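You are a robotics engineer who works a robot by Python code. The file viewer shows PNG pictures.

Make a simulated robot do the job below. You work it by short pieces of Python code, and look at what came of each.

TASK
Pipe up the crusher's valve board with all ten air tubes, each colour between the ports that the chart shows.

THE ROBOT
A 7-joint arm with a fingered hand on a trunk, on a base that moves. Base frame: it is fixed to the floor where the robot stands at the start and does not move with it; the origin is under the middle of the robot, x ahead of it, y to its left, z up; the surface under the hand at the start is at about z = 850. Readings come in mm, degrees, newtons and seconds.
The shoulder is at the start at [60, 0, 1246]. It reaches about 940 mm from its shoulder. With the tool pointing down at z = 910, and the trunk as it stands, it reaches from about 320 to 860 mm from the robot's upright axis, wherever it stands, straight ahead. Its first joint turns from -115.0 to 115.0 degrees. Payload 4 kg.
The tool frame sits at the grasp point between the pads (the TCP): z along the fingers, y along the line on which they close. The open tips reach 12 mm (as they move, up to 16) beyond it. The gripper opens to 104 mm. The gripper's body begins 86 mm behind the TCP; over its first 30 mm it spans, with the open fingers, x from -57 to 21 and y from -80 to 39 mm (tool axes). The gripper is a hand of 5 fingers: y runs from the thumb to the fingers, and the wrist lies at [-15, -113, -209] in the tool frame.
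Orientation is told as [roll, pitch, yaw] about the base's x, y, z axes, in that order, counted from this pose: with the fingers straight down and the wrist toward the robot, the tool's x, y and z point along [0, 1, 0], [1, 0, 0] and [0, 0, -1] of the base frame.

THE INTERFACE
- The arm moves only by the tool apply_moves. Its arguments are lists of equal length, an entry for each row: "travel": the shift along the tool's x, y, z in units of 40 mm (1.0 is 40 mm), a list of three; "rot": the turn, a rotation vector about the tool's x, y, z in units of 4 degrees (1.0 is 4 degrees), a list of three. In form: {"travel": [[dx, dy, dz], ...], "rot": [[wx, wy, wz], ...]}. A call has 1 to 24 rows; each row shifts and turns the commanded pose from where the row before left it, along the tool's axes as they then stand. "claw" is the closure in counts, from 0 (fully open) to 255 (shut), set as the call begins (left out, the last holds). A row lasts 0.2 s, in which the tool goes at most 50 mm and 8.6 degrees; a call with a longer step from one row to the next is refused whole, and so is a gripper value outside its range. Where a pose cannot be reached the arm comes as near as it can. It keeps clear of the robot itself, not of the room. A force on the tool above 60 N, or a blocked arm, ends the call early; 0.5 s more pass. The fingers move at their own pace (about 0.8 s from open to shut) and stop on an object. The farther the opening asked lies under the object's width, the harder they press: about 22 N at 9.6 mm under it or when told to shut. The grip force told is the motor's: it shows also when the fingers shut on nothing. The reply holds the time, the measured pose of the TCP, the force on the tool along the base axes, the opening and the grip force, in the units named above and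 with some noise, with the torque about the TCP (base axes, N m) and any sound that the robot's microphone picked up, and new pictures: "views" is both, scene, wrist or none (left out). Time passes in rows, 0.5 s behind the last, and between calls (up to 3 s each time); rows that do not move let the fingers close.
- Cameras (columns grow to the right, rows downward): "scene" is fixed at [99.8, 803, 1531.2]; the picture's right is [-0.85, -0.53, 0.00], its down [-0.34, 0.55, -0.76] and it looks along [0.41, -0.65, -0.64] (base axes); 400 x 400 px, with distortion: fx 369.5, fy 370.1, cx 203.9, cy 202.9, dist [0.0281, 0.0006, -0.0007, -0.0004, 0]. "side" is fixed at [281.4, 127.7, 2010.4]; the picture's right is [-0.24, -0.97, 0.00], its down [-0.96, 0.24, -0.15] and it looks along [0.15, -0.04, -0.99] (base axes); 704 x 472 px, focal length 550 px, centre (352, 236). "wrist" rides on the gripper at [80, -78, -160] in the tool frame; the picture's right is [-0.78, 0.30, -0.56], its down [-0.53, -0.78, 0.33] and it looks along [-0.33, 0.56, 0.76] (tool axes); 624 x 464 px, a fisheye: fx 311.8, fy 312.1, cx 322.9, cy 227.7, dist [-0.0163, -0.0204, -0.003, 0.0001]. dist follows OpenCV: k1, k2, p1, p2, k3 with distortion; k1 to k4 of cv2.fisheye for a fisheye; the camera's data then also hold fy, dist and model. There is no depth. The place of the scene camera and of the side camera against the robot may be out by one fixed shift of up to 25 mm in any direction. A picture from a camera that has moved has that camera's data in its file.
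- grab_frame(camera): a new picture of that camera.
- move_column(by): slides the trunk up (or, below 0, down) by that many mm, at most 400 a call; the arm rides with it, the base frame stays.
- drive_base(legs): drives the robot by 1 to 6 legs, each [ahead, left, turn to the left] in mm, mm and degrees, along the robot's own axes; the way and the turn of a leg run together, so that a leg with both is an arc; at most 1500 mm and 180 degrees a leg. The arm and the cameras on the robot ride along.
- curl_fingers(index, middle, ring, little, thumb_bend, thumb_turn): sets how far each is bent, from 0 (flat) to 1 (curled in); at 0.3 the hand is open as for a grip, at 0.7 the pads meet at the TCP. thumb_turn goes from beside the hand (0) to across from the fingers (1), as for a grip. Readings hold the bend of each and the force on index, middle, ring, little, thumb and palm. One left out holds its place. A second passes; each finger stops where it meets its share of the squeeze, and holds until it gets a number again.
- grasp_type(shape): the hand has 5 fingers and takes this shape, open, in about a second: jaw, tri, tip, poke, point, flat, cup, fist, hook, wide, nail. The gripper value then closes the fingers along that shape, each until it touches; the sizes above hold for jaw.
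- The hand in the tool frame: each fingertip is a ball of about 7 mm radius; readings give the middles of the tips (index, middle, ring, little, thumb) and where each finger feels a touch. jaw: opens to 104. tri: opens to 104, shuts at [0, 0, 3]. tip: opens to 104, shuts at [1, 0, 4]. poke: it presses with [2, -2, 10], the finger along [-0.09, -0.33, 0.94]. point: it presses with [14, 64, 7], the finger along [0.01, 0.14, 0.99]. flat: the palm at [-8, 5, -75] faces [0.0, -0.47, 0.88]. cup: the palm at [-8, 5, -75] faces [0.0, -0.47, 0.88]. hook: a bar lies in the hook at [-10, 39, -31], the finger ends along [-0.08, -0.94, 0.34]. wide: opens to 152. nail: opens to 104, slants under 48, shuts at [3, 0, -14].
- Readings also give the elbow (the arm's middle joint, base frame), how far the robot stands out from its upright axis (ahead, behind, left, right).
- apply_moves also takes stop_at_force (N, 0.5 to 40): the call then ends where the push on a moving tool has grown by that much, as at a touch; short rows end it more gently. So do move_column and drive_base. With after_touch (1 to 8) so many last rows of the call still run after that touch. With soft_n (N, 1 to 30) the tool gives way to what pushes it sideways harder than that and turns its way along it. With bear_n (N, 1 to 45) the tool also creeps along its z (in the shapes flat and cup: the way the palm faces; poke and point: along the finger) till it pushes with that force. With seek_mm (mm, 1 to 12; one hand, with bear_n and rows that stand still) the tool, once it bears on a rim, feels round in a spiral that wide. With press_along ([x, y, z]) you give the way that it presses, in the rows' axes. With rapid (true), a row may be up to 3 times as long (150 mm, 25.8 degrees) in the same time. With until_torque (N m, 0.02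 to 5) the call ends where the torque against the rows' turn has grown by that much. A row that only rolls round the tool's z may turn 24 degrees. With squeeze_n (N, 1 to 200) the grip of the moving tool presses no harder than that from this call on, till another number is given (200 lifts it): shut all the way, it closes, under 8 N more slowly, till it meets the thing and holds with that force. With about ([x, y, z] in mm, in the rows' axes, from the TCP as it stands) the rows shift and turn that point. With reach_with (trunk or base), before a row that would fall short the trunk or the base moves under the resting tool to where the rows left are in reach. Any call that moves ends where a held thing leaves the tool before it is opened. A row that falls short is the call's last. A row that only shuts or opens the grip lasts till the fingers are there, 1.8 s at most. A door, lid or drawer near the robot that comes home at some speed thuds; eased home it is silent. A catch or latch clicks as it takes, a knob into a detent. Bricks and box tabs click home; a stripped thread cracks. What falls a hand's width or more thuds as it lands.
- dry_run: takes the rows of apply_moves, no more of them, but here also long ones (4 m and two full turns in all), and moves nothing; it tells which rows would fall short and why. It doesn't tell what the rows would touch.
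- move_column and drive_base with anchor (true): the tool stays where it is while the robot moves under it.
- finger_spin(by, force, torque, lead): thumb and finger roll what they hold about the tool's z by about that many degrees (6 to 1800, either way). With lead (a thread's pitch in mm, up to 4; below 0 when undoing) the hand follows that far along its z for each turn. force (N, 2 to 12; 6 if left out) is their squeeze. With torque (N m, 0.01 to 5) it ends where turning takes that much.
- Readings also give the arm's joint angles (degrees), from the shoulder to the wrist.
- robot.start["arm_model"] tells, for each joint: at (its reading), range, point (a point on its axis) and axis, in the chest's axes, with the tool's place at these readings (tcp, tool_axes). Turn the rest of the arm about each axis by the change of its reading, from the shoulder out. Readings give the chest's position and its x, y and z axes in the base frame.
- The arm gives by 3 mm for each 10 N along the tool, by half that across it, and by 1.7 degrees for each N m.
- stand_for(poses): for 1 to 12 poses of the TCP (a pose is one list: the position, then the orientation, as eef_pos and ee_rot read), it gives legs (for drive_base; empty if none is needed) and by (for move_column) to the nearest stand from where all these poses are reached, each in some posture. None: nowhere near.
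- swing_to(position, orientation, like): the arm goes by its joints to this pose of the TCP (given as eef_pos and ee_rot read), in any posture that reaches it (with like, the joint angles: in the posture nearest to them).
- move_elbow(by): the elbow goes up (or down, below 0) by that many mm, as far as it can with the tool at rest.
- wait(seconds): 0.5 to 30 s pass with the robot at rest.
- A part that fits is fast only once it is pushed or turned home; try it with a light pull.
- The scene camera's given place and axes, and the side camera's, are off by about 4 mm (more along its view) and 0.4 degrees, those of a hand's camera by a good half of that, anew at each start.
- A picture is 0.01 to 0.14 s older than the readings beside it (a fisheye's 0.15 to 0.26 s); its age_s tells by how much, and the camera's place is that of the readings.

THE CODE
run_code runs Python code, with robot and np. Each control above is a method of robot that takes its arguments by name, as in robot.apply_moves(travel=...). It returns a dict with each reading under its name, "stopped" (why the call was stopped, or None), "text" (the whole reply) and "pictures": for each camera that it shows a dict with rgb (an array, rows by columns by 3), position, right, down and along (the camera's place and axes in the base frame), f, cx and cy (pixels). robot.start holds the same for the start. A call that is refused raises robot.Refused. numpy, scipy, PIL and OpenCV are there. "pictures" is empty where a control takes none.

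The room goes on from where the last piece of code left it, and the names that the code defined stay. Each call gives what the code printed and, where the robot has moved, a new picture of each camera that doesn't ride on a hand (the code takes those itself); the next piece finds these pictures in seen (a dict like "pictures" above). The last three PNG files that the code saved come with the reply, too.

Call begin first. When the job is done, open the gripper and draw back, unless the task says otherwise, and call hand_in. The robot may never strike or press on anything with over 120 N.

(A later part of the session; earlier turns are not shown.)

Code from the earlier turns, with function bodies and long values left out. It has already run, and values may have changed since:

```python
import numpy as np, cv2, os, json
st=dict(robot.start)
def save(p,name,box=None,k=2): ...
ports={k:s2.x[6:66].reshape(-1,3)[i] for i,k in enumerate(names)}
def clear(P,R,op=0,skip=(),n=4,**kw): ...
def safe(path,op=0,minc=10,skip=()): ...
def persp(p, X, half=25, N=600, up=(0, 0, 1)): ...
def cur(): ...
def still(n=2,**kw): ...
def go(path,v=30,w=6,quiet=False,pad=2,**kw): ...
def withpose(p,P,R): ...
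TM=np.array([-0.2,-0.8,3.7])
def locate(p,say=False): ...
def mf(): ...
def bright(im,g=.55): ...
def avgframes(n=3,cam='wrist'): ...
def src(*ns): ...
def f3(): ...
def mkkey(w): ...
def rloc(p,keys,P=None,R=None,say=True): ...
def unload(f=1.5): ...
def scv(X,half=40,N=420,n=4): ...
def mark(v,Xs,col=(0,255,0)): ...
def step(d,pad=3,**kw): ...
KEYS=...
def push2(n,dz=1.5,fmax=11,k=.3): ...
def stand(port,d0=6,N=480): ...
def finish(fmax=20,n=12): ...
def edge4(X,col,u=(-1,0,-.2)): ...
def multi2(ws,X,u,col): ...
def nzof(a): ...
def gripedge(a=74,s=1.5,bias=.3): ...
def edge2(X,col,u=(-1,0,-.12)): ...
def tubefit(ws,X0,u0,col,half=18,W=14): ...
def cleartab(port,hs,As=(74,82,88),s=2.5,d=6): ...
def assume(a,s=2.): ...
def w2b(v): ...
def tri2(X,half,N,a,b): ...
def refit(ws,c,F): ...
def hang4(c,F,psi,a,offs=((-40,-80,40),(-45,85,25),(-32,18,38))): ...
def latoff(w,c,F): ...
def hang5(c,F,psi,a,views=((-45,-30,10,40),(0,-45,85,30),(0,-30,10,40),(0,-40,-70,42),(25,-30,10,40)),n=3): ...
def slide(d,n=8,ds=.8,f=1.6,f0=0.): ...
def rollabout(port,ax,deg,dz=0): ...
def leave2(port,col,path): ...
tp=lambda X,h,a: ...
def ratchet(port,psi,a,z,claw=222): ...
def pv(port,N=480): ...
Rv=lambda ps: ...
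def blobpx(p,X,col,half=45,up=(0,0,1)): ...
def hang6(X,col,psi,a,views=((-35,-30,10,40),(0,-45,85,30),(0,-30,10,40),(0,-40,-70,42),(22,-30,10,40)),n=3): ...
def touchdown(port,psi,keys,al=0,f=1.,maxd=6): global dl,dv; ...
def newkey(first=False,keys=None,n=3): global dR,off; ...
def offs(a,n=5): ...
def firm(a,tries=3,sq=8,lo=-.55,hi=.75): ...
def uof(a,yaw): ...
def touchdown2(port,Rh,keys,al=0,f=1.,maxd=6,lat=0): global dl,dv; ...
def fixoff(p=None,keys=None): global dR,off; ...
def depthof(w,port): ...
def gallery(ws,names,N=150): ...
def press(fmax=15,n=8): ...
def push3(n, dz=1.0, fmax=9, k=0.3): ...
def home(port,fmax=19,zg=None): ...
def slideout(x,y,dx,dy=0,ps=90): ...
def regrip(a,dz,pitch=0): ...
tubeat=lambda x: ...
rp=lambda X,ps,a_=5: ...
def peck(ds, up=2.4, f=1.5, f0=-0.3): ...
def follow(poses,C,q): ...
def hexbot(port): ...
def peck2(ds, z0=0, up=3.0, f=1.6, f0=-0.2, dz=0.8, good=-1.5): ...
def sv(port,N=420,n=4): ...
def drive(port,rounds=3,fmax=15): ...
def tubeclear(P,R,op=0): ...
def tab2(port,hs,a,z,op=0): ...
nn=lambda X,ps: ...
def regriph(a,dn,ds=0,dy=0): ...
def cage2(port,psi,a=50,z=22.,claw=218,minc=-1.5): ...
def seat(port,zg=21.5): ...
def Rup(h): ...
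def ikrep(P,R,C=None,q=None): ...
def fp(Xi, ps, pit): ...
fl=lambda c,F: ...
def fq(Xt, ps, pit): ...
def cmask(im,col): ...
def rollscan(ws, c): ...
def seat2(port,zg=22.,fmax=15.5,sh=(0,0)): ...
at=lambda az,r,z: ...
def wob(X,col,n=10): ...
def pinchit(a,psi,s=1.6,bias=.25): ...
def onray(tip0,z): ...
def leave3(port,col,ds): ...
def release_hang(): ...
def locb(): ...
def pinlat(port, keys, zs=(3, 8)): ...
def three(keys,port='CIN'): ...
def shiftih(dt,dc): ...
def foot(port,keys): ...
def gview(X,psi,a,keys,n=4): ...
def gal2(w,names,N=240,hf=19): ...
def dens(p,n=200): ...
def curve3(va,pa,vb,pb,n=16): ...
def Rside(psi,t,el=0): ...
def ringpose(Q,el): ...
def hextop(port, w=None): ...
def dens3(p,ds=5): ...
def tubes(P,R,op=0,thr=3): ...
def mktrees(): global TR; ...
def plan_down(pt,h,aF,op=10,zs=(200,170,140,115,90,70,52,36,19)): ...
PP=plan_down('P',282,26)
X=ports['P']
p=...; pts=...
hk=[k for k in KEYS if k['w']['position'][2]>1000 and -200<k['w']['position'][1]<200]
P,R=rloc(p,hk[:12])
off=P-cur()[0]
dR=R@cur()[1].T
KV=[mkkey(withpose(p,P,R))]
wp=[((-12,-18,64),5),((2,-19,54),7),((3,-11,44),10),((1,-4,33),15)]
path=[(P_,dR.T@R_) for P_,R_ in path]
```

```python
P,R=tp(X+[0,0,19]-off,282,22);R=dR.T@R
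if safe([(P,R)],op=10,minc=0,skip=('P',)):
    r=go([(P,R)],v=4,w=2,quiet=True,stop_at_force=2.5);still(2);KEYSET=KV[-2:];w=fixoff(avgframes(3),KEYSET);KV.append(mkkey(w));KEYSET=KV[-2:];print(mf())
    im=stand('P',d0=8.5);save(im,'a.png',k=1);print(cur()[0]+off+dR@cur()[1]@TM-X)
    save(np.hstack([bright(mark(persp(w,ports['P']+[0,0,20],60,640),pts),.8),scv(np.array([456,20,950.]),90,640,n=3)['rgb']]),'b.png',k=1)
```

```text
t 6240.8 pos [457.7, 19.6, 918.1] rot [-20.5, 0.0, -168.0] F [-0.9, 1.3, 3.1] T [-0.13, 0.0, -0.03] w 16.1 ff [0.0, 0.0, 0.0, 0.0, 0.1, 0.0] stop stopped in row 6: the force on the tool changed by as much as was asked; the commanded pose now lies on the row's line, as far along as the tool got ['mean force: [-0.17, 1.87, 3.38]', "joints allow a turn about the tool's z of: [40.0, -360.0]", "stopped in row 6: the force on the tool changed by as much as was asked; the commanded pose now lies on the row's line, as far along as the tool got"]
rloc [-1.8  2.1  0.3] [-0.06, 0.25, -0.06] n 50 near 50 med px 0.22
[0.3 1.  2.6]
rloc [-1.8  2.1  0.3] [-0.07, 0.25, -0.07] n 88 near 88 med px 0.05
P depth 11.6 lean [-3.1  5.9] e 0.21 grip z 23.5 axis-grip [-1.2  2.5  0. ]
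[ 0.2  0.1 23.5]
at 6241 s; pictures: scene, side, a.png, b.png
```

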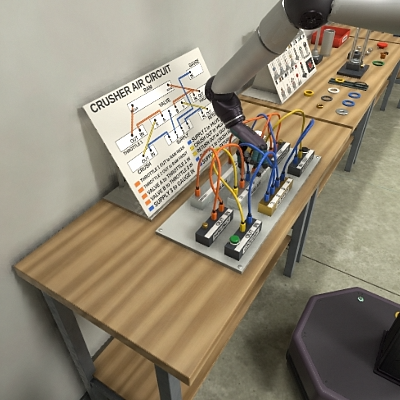

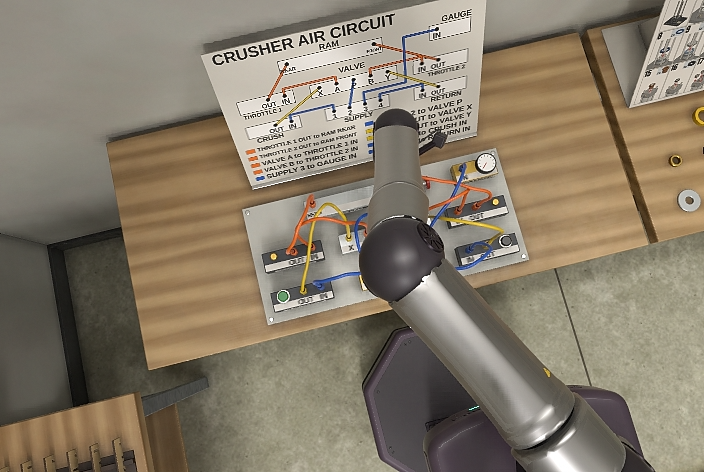

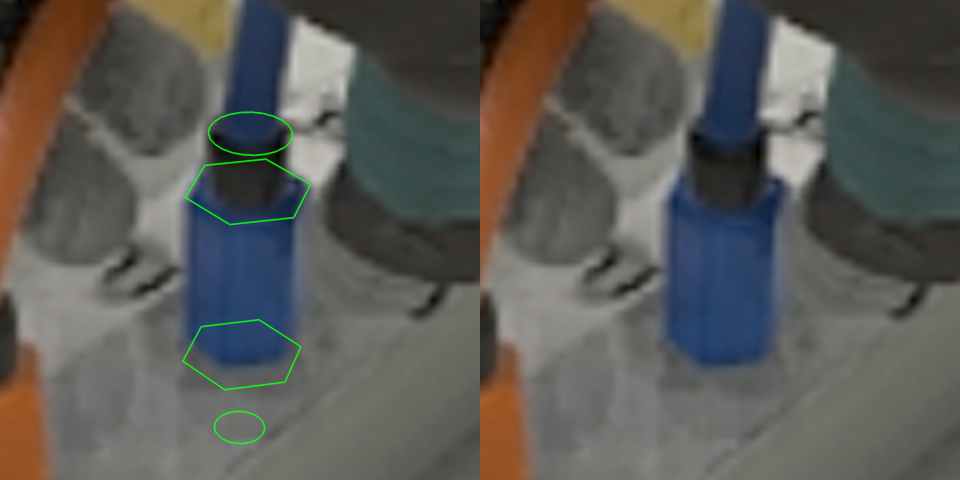

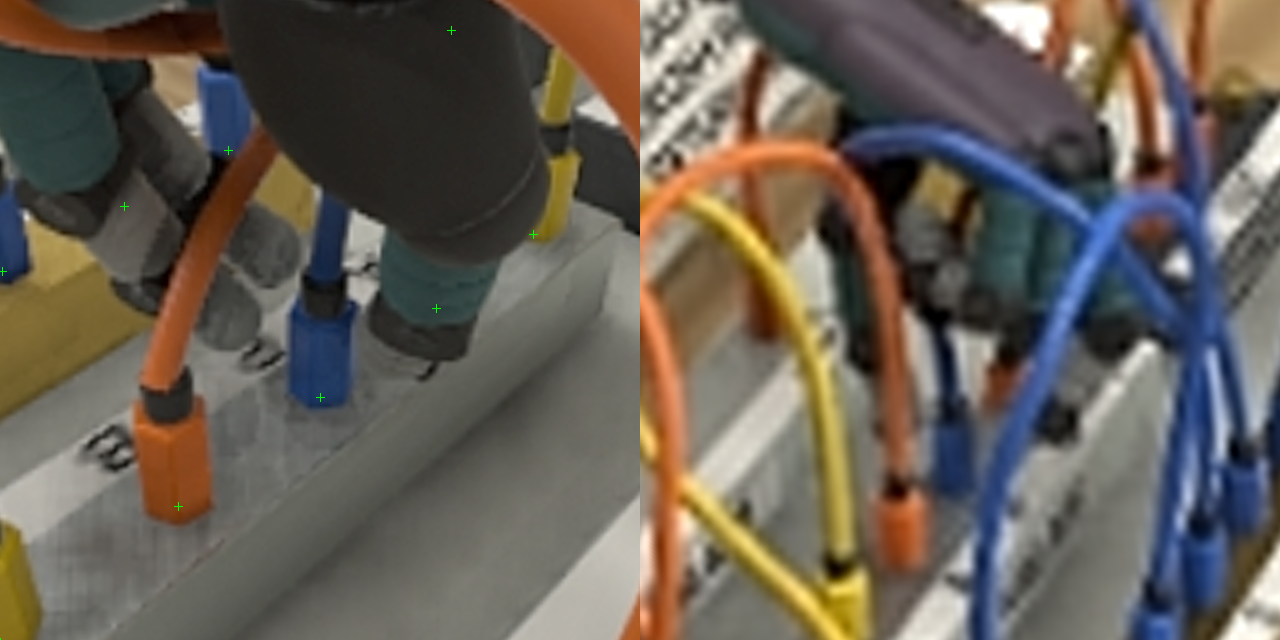

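```python
def via(X,wp,h=282,v=6,w=3,f=2.5,skip=()):
    path=[tp(X+np.array(d)-off,h,a_) for d,a_ in wp];path=[(P_,dR.T@R_) for P_,R_ in path]
    if not safe(path,op=8,minc=0,skip=skip): return None
    r=go(path,v=v,w=w,quiet=True,stop_at_force=f);still(2);print(mf());return r
def shot(X,k=KV):
    w=fixoff(avgframes(3),k);save(np.hstack([bright(persp(w,X+[0,0,40],80,640)['rgb'],.8),scv(X+[0,0,70],110,640,n=3)['rgb']]),'b.png',k=1)
via(X,[((2,-2,34),12),((3,-2,52),4),((4,0,75),0.1)],f=5,skip=('P',));shot(X)
```

```text
[-0.  -0.  -0.7]
rloc [-1.1  2.1 -0.5] [0.18, 0.31, -0.07] n 83 near 83 med px 0.35
at 6245 s; pictures: scene, side, b.png
```

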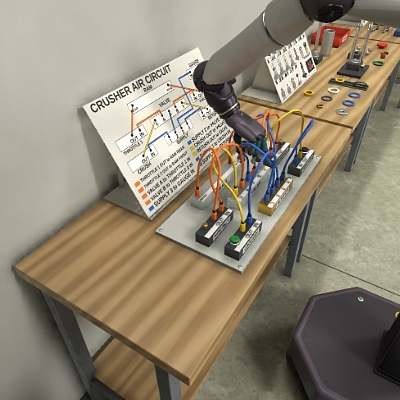

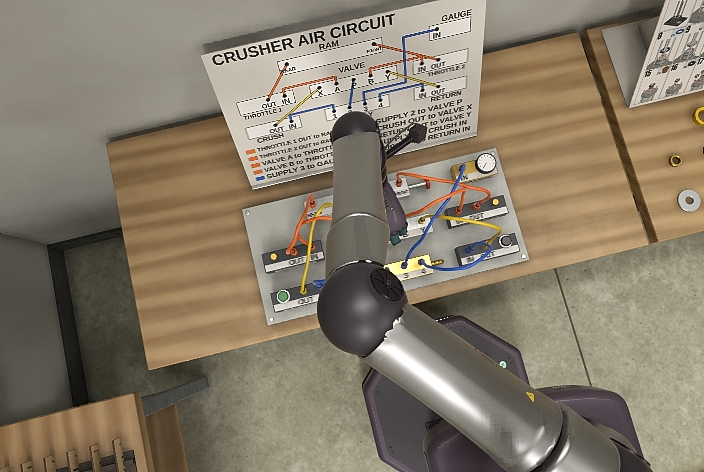

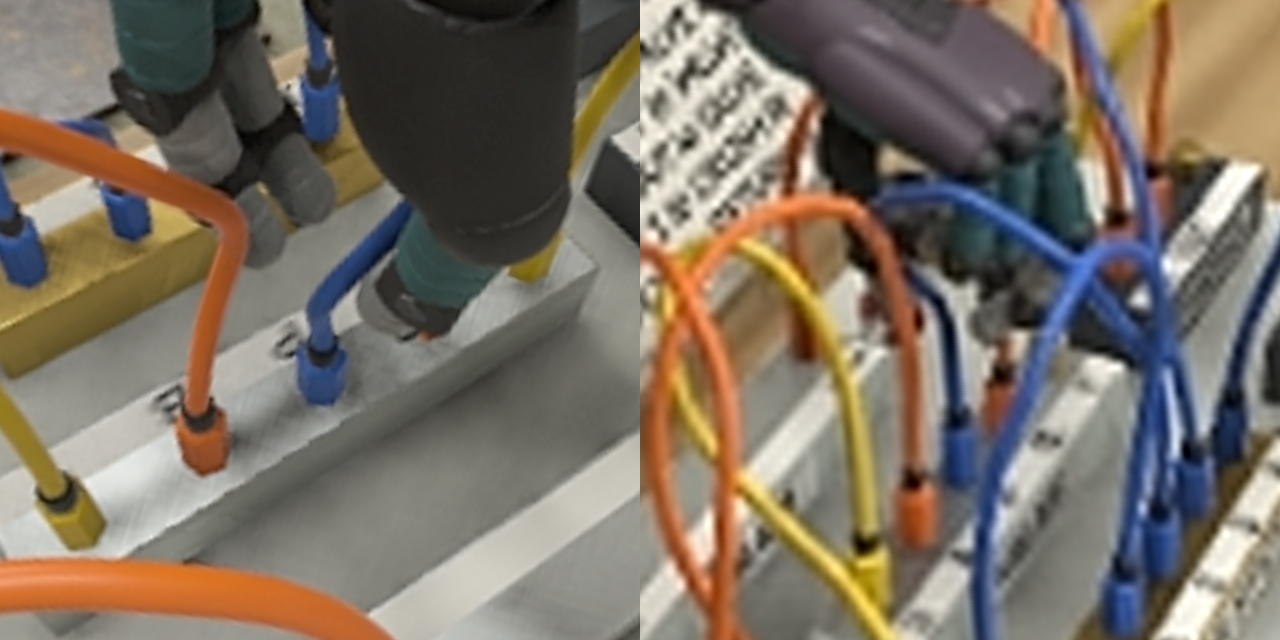

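```python
r=via(X,[((3,-2,52),4),((1,-1,36),8),((0,0,26),14),((0,0,19),18)],v=5,w=2,f=2.5,skip=('P',))
w=fixoff(avgframes(3),KV);im=stand('P',d0=8.5);save(im,'a.png',k=1);print(cur()[0]+off+dR@cur()[1]@TM-X);shot(X)
```

```text
[ 0.3 -0.1  2.5]
rloc [-2.1  1.9  0.8] [0.08, 0.45, -0.08] n 110 near 110 med px 0.24
rloc [-2.1  1.9  0.8] [0.07, 0.39, -0.11] n 80 near 80 med px 0.18
P depth 11.8 lean [-1.8  5.2] e 0.28 grip z 20.2 axis-grip [1.  2.5 0. ]
[-1.7 -0.5 20.2]
rloc [-2.1  1.8  0.8] [0.08, 0.41, -0.09] n 111 near 111 med px 0.22
at 6249 s; pictures: scene, side, a.png, b.png
```

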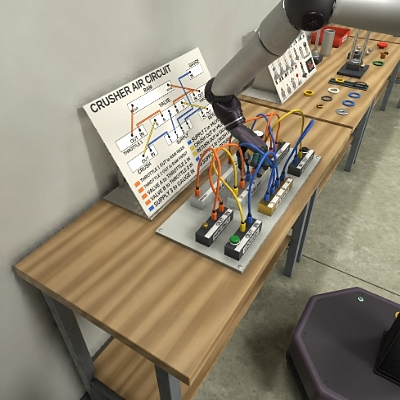

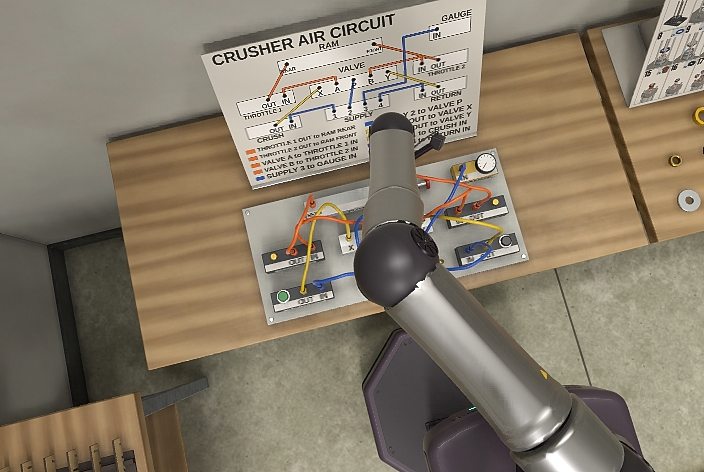

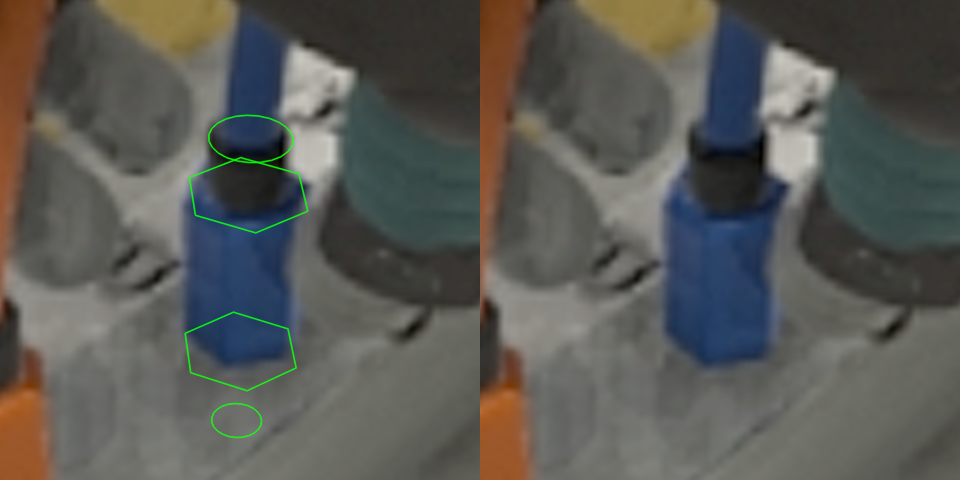

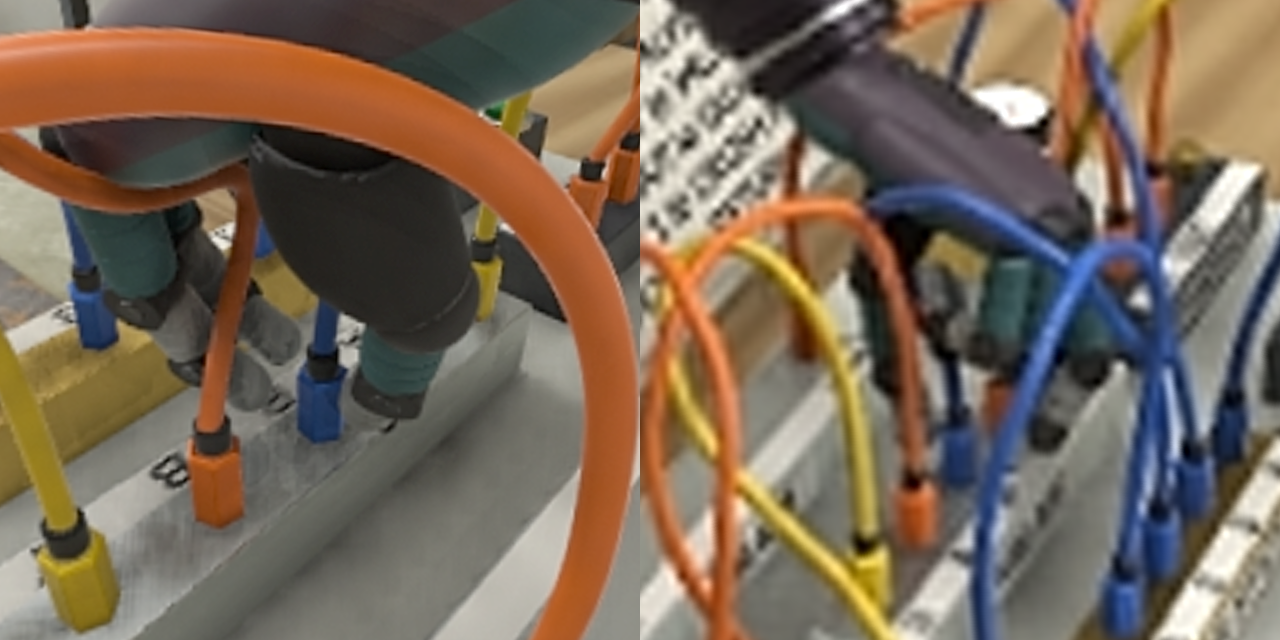

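```python
step([1.6,1.0,-1.5],pad=2)
still(7,claw=255,squeeze_n=3);f3();still(3,squeeze_n=10);still(2,squeeze_n=16);f3()
def vw(X,N=400):
    w=fixoff(avgframes(2),KV);return bright(mark(persp(w,X+[0,0,16],26,N),[X,X+[0,0,22],X+[0,0,29]],(255,0,0)),.65)
i0=vw(X);f0=mf()[2]
push2(9,1.3,f0+14,k=0.);i1=vw(X);f3()
save(np.hstack([i0,i1]),'a.png',k=1.2)
```

```text
bend [0.7, 0.69, 0.66] ff [2.2, 3.3, 4.0] tips [[9.4, 6.3, 3.9], [-8.5, 8.4, 5.1], [0.8, -13.2, 2.6]] ['touch: [[6.1, 3.2, 4.5], [-4.7, 3.9, 4.1], -, -, [-1.2, -7.0, 3.8]]'] F [-0.6, -1.2, 1.9]
bend [0.67, 0.71, 0.68] ff [10.9, 10.9, 14.6] tips [[10.6, 6.9, 4.9], [-9.6, 3.9, 2.8], [0.3, -9.8, 3.2]] ['touch: [[7.2, 4.5, 5.5], [-6.4, 1.6, 1.5], -, -, [-0.3, -4.8, 3.0]]'] F [1.4, -0.4, 3.4]
rloc [-1.6  1.6  0.3] [-0.01, 0.43, -0.09] n 105 near 105 med px 0.22
1.3 [1.2 0.2 4.2] [11.1, 10.8, 15.0]  | 2.6 [-0.3  1.3  8.6] [11.6, 11.4, 14.7]  | 3.9 [ 0.1  0.9 11.8] [11.3, 11.9, 15.7]  | 5.2 [-0.7  0.3 11.6] [11.8, 11.7, 15.5]  | 6.5 [-0.7  1.1 13.8] [11.0, 12.7, 16.0]  | 7.8 [ 0.3  0.8 16.1] [11.4, 12.9, 16.6]  | 9.1 [-0.1  0.7 17.6] [11.5, 13.2, 17.0]  | 
rloc [-1.   0.6  7.5] [0.12, 0.44, -0.06] n 112 near 112 med px 0.25
bend [0.68, 0.71, 0.68] ff [11.5, 13.2, 17.0] tips [[10.6, 6.9, 4.9], [-9.6, 3.9, 2.8], [0.3, -9.8, 3.2]] ['touch: [[7.1, 4.7, 4.9], [-5.0, 0.7, 0.8], -, -, [-0.9, -5.5, 2.9]]'] F [-0.3, 0.4, 17.8]
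at 6260 s; pictures: scene, side, a.png
```

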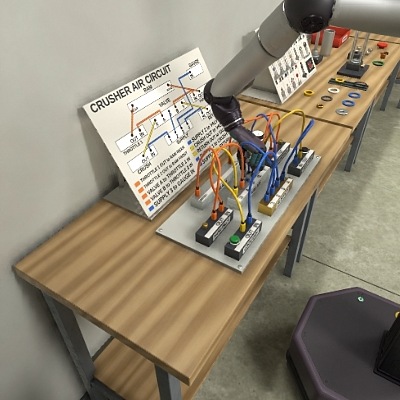

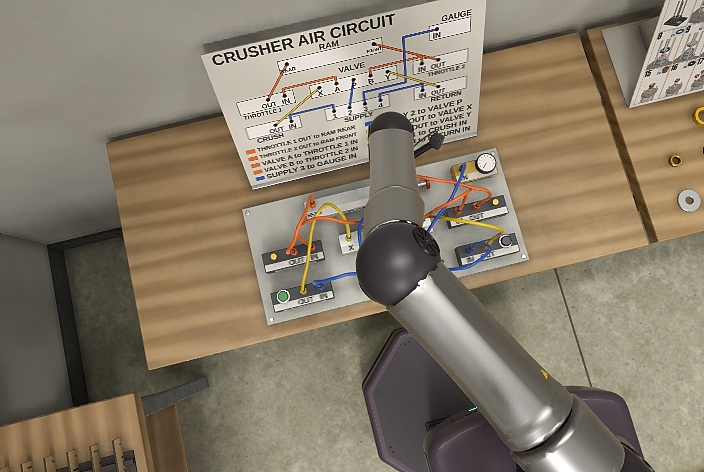

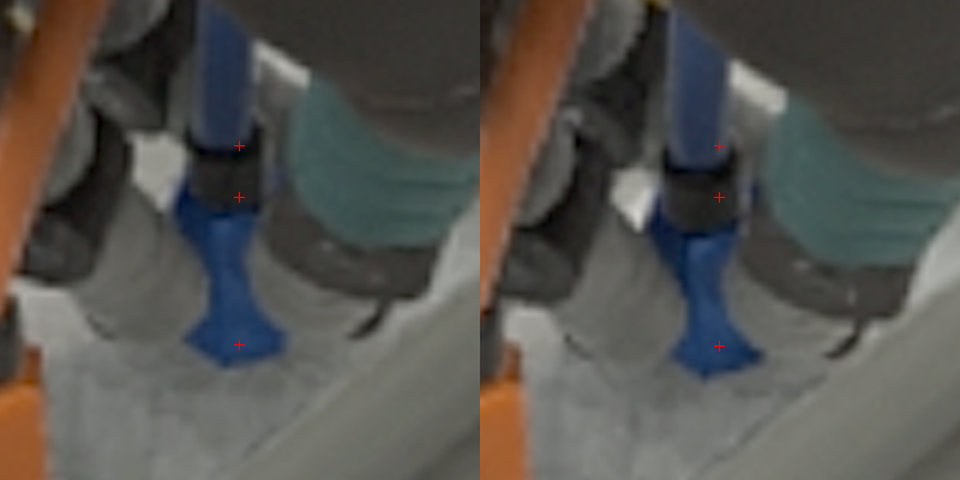

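```python
push2(1,1.3,21,k=0.)
off=np.array([-1.6,1.6,.3]);unload(4.);still(3,claw=222);still(3,claw=212);print(mf())
i2=vw(X)
via(X,[((0,0,30),14),((2,-1,45),6),((3,-2,70),3)],f=5,skip=('P',));i3=vw(X);save(np.hstack([i2,i3]),'a.png',k=1.2);shot(X)
```

```text
1.3 [-0.4  0.7 19.4] [11.5, 14.1, 17.2]  | 
unloaded [0.8 0.3 2.8]
[-0.1  0.1  1.7]
rloc [-3.2  1.4 -1.5] [-0.11, 0.28, -0.05] n 111 near 111 med px 0.22
[-0.   0.2 -1.2]
rloc [-2.2  1.8 -1.6] [0.03, 0.53, -0.1] n 88 near 88 med px 0.32
rloc [-2.2  1.8 -1.6] [0.05, 0.52, -0.1] n 88 near 88 med px 0.30
at 6269 s; pictures: scene, side, a.png, b.png
```

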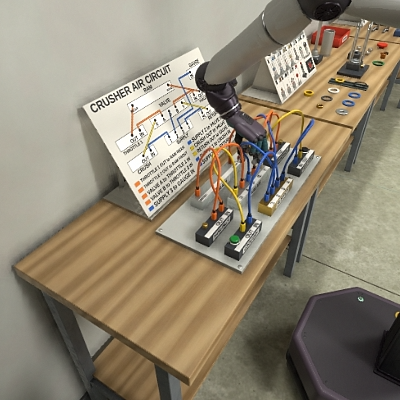

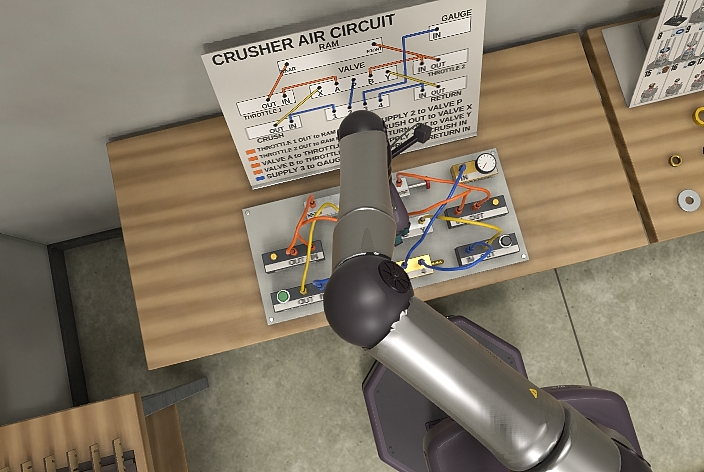

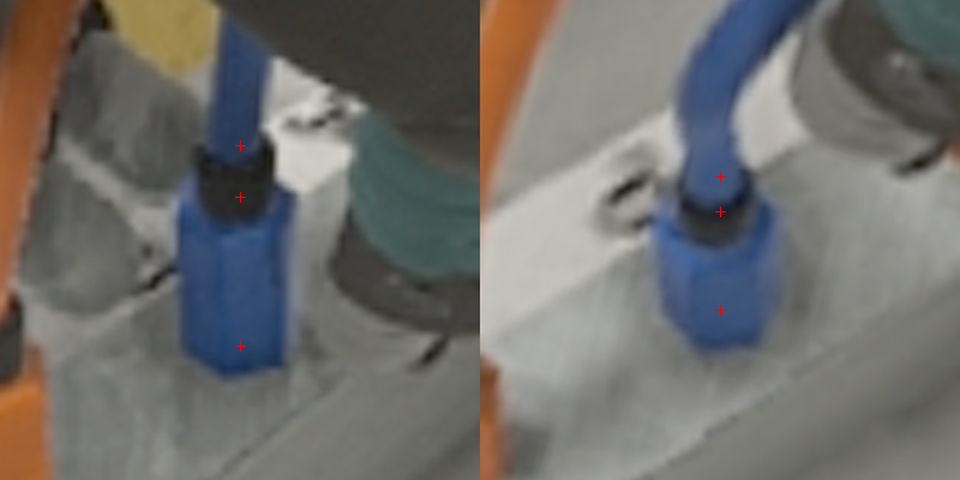

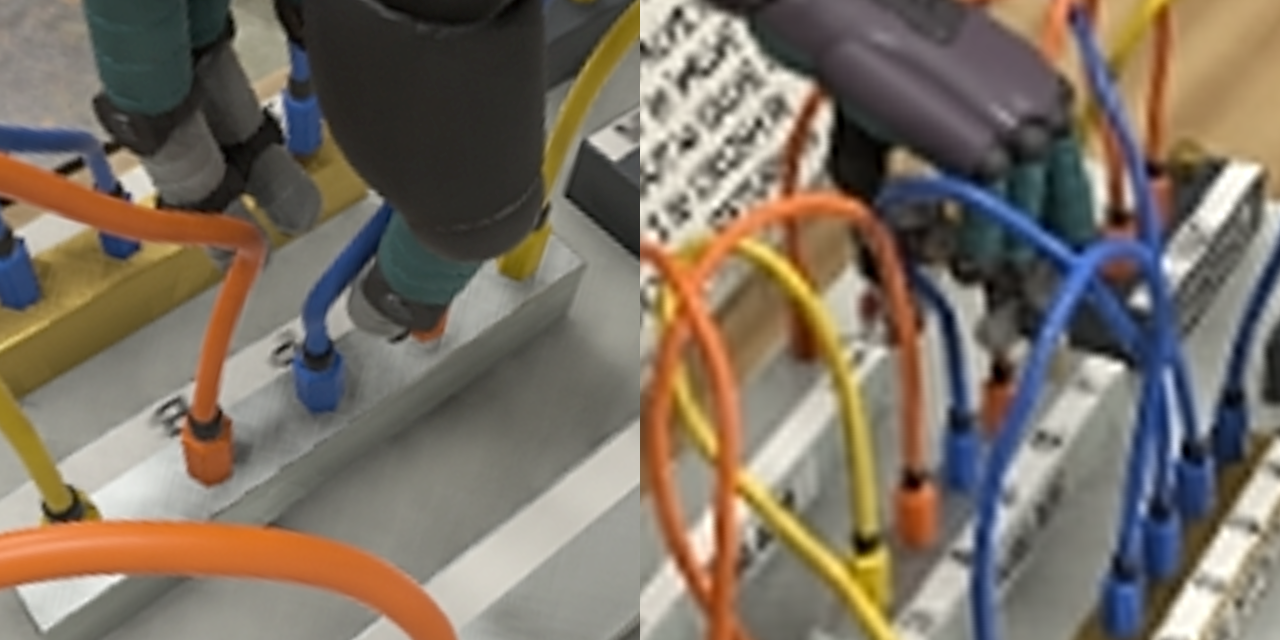

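```python
X=ports['A'];still(3,claw=204)
via(X,[((3,-26,56),9),((2,-13,42),14)],v=5,w=2,f=2.5,skip=('A','P'));shot(X)
```

```text
[-0.3  0.1  0.3]
rloc [-1.2  0.8 -0.4] [-0.06, 0.41, -0.15] n 73 near 73 med px 0.27
at 6273 s; pictures: scene, side, b.png
```

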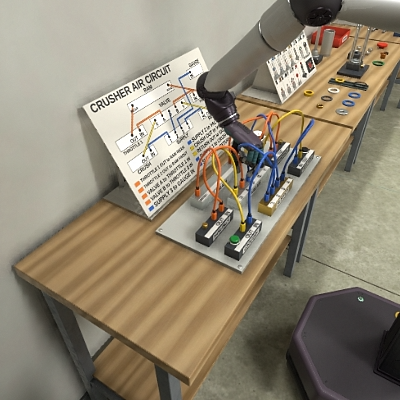

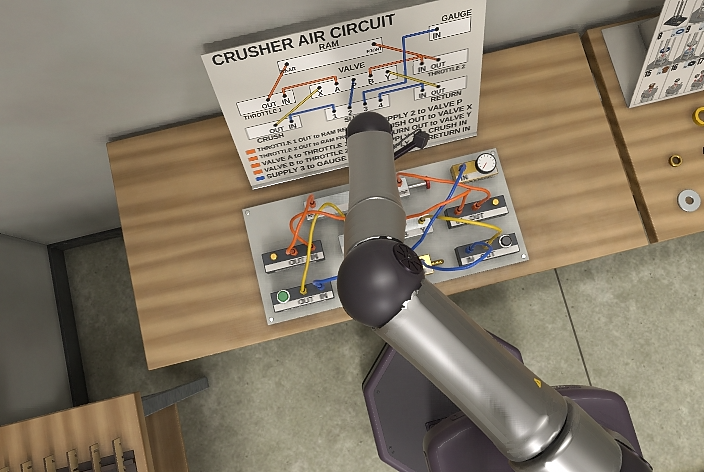

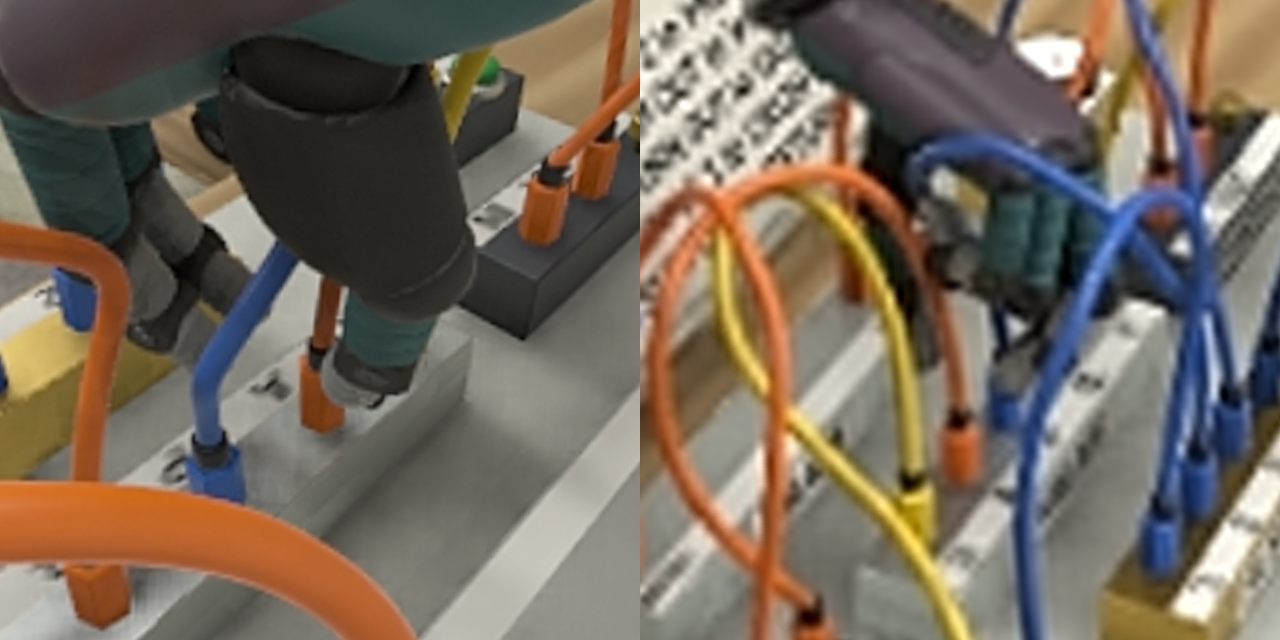

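```python
via(X,[((1,-4,30),18),((0,0,20),20)],v=4,w=2,f=2.5,skip=('A','P'));still(3,claw=214)
w=fixoff(avgframes(3),KV);KV.append(mkkey(w));i0=vw(X,480);print(cur()[0]+off+dR@cur()[1]@TM-X);save(i0,'a.png',k=1);shot(X)
```

```text
[ 0.1 -0.1  1.6]
rloc [-2.6  1.   0.2] [-0.08, 0.28, -0.29] n 68 near 68 med px 0.36
rloc [-2.6  0.9  0.2] [-0.08, 0.27, -0.28] n 147 near 147 med px 0.07
[-1.9  0.  20.6]
rloc [-2.6  1.   0.2] [-0.08, 0.28, -0.28] n 148 near 148 med px 0.07
at 6277 s; pictures: scene, side, a.png, b.png
```

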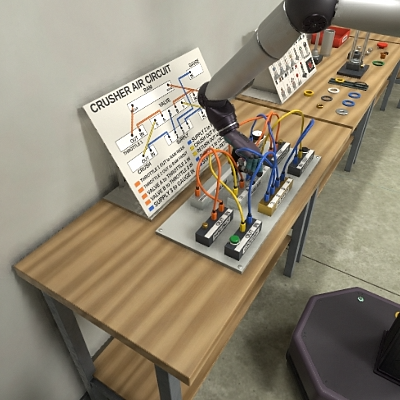

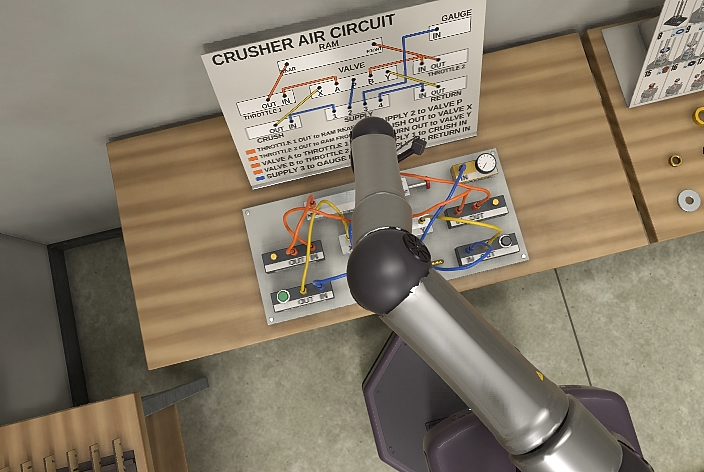

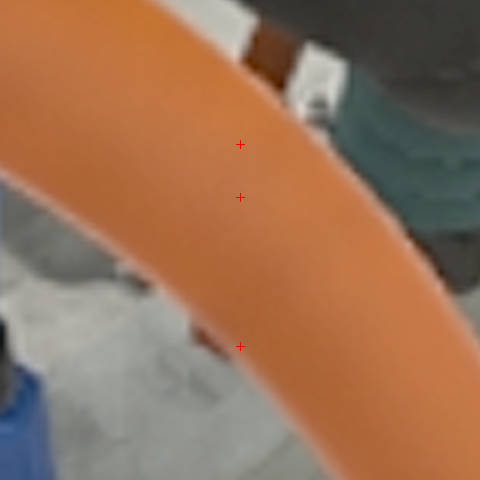

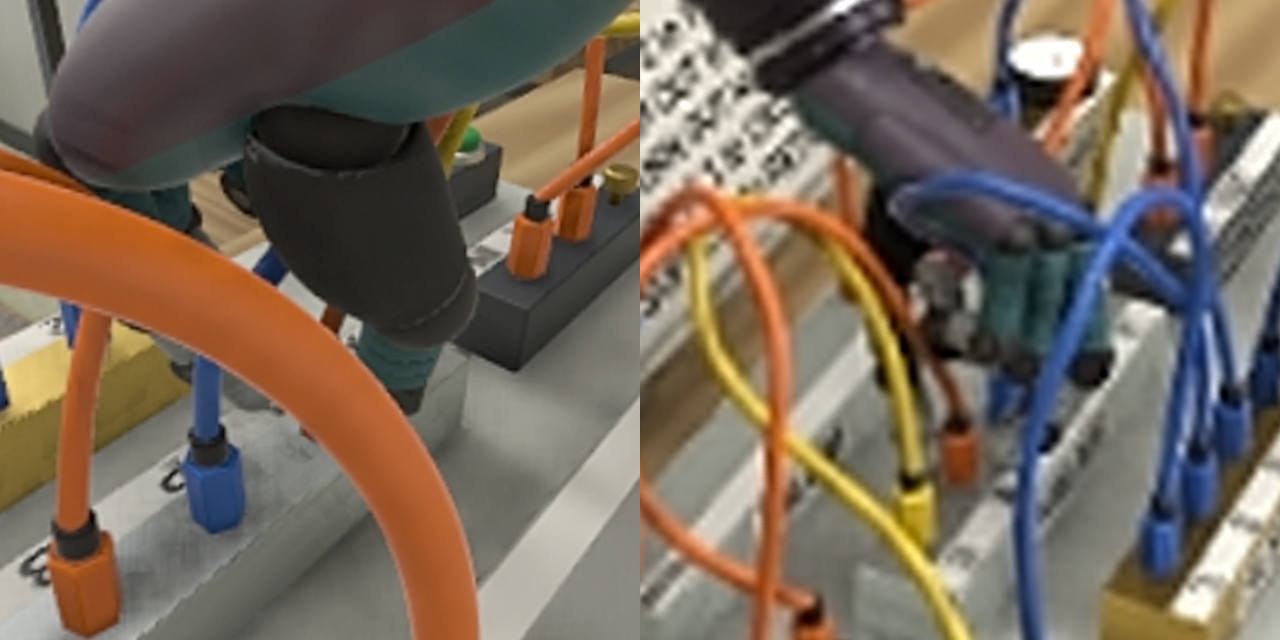

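```python
step([1.9,0.4,-1.8],pad=2)
still(7,claw=255,squeeze_n=3);f3();still(3,squeeze_n=10);still(2,squeeze_n=16);f3()
s0=bright(scv(X+[0,0,15],30,400,n=6)['rgb'],.8);f0=mf()[2]
if min(st['finger forces'][0],st['finger forces'][1])>2:
    push2(10,1.3,f0+15,k=0.);f3()
s1=bright(scv(X+[0,0,15],30,400,n=6)['rgb'],.8)
save(np.hstack([s0,s1,vw(X)]),'a.png',k=1.1)
```

```text
bend [0.7, 0.67, 0.66] ff [3.4, 2.3, 3.8] tips [[9.0, 4.0, 3.7], [-7.9, 11.1, 4.5], [0.8, -13.7, 3.4]] ['touch: [[4.7, 2.2, 6.8], [-5.5, 5.6, 2.9], -, -, [-0.6, -6.2, 2.3]]'] F [-0.6, -1.9, -0.2]
bend [0.72, 0.68, 0.68] ff [0.1, 7.9, 16.1] tips [[9.3, -3.6, 2.1], [-10.2, 8.4, 4.6], [0.1, -8.7, 2.2]] ['touch: [-, [-5.4, 7.0, 2.3], -, -, [2.3, -5.5, 0.9]]'] F [3.4, 0.2, 1.0]
rloc [-0.3  1.9 -0.4] [-0.1, 0.23, -0.24] n 138 near 138 med px 0.34
at 6282 s; pictures: scene, side, a.png
```

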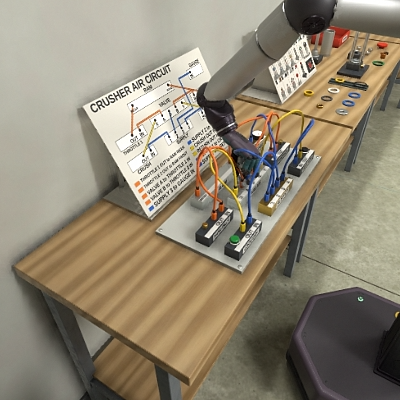

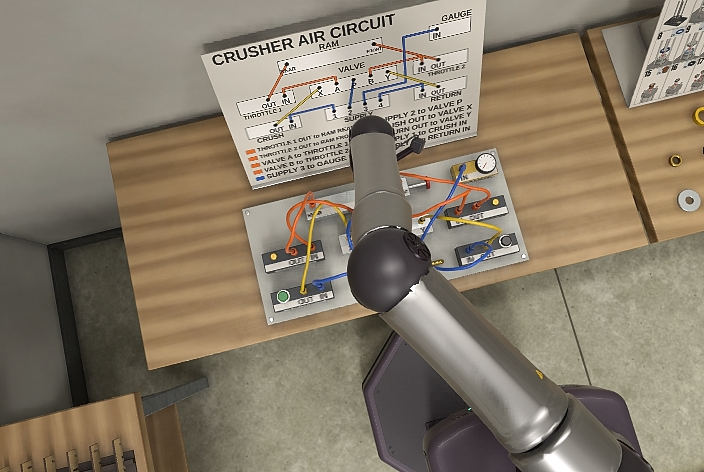

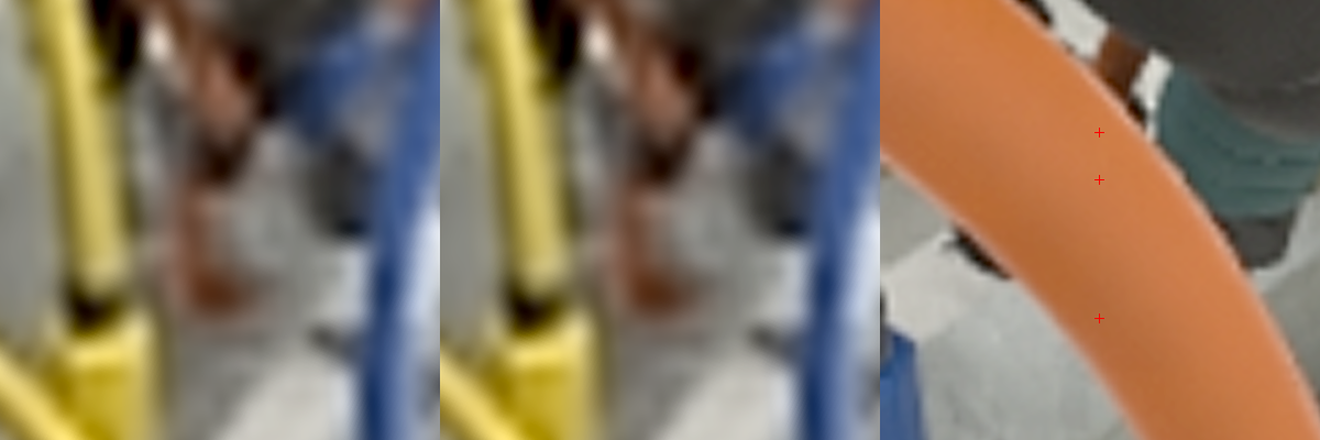

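```python
still(2,squeeze_n=8);still(5,claw=214);f3()
step([-0.9,1.8,0],pad=2)
still(7,claw=255,squeeze_n=3);f3()
if abs(st['fingertips'][0][1]-st['fingertips'][1][1])<4.5:
    still(3,squeeze_n=9);f3();still(2,squeeze_n=15);f3();f0=mf()[2]
    s0=bright(scv(X+[0,0,15],30,400,n=6)['rgb'],.8)
    if min(st['finger forces'][0],st['finger forces'][1])>2:
        push2(10,1.3,f0+15,k=0.);f3()
    s1=bright(scv(X+[0,0,15],30,400,n=6)['rgb'],.8)
    save(np.hstack([s0,s1,vw(X)]),'a.png',k=1.1)
```

```text
bend [0.64, 0.64, 0.62] ff [0.1, 0.0, 0.0] tips [[7.9, 14.9, 3.9], [-8.7, 16.1, 4.1], [-0.1, -16.1, 3.2]] [] F [0.1, 0.5, -0.4]
bend [0.67, 0.7, 0.65] ff [1.3, 1.5, 1.8] tips [[8.0, 10.2, 4.4], [-9.4, 6.3, 4.2], [0.3, -13.2, 2.6]] ['touch: [[7.0, 4.8, 4.4], [-3.9, 2.1, 2.2], -, -, [0.7, -7.4, 2.0]]'] F [-0.2, 1.1, -0.1]
bend [0.68, 0.71, 0.66] ff [2.6, 2.9, 5.1] tips [[8.0, 10.2, 4.4], [-9.2, 4.9, 4.5], [-0.1, -12.2, 3.1]] ['touch: [[7.3, 5.2, 4.8], [-4.5, 0.3, 2.5], -, -, [1.1, -6.8, 2.0]]'] F [0.0, 1.0, 0.0]
bend [0.66, 0.73, 0.68] ff [9.3, 4.2, 11.0] tips [[10.3, 10.3, 5.3], [-9.1, -1.8, 0.6], [0.2, -9.3, 2.4]] ['touch: [[9.0, 5.2, 5.6], [-4.9, 2.5, -0.6], -, -, [0.8, -4.2, 1.6]]'] F [0.6, 0.6, 1.1]
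1.3 [-0.3  2.2  5.7] [10.8, 15.2, 13.6]  | 2.6 [-0.1  1.2  9.2] [10.8, 15.9, 14.6]  | 3.9 [-1.4  0.4 11.8] [11.6, 16.5, 14.2]  | 5.2 [-0.8  0.3 14.1] [11.3, 17.0, 15.1]  | 6.5 [-1.9  0.1 14.6] [12.0, 16.6, 14.8]  | 7.8 [-1.5  0.7 17.1] [11.8, 17.7, 15.3]  | 
bend [0.65, 0.74, 0.68] ff [11.8, 17.7, 15.3] tips [[8.9, 10.1, 4.9], [-9.4, -6.3, -0.4], [1.4, -9.6, 2.7]] ['touch: [[8.0, 6.5, 6.4], [-2.9, 0.0, -1.7], -, -, [0.9, -6.4, 2.3]]'] F [-1.5, 1.5, 18.0]
rloc [-1.6  1.8  5.6] [0.21, 0.55, -0.21] n 127 near 127 med px 0.37
at 6295 s; pictures: scene, side, a.png
```

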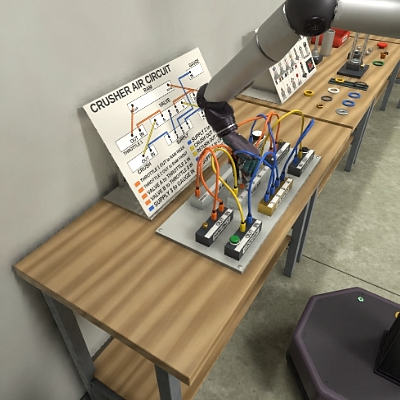

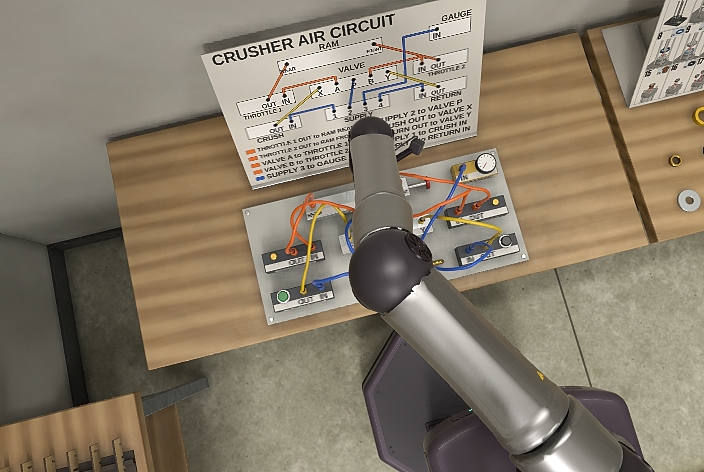

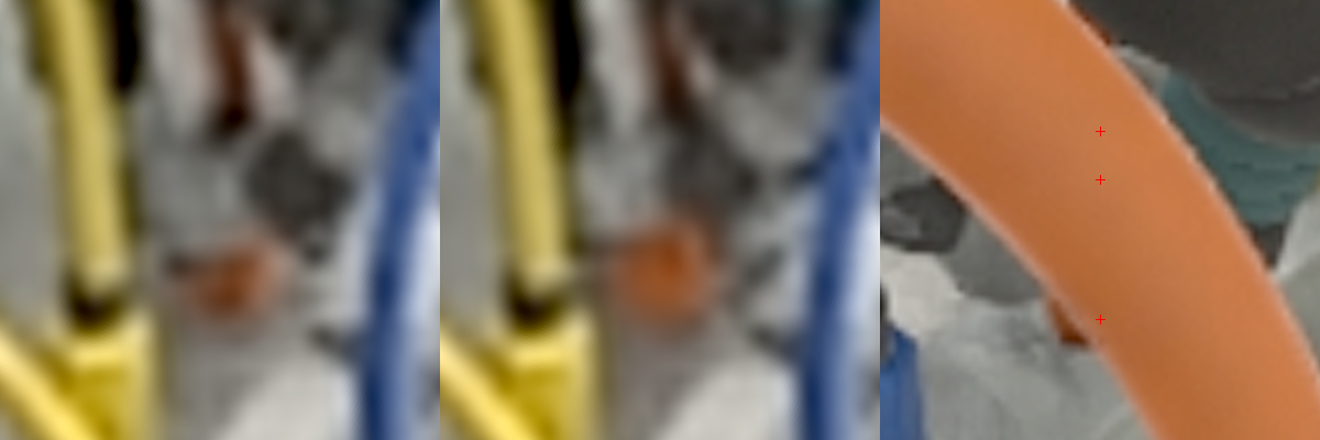

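```python
push2(1,1.3,21,k=0.)
off=np.array([-2.2,1.4,0.]);unload(2.5);still(2,squeeze_n=8);still(5,claw=214);f3()
via(X,[((0,0,25),22),((0,-2,34),24)],v=4,w=2,f=3,skip=('A','P'))
w=fixoff(avgframes(3),KV)
save(np.hstack([bright(mark(persp(w,ports[k]+[0,0,14],24,440),[ports[k],ports[k]+[0,0,22],ports[k]+[0,0,29]],(255,0,0)),.65) for k in ('A','P','B')]),'a.png',k=1);shot(X)
```

```text
!! 6295.9 [-0.8, 2.3, 19.9] None
1.3 [-1.6  1.2 19.5] [11.9, 18.4, 15.6]  | 
unloaded [-0.2  0.   0.8]
bend [0.64, 0.63, 0.64] ff [0.0, 0.0, 0.0] tips [[8.5, 14.9, 3.9], [-9.5, 16.6, 4.0], [-0.6, -17.1, 3.9]] [] F [0.1, -0.5, -0.4]
[-0.3  0.  -0.2]
rloc [-2.2  1.5 -1. ] [-0.05, 0.27, 0.06] n 134 near 134 med px 0.26
rloc [-2.2  1.5 -1. ] [-0.06, 0.25, 0.06] n 131 near 131 med px 0.24
at 6304 s; pictures: scene, side, a.png, b.png
```

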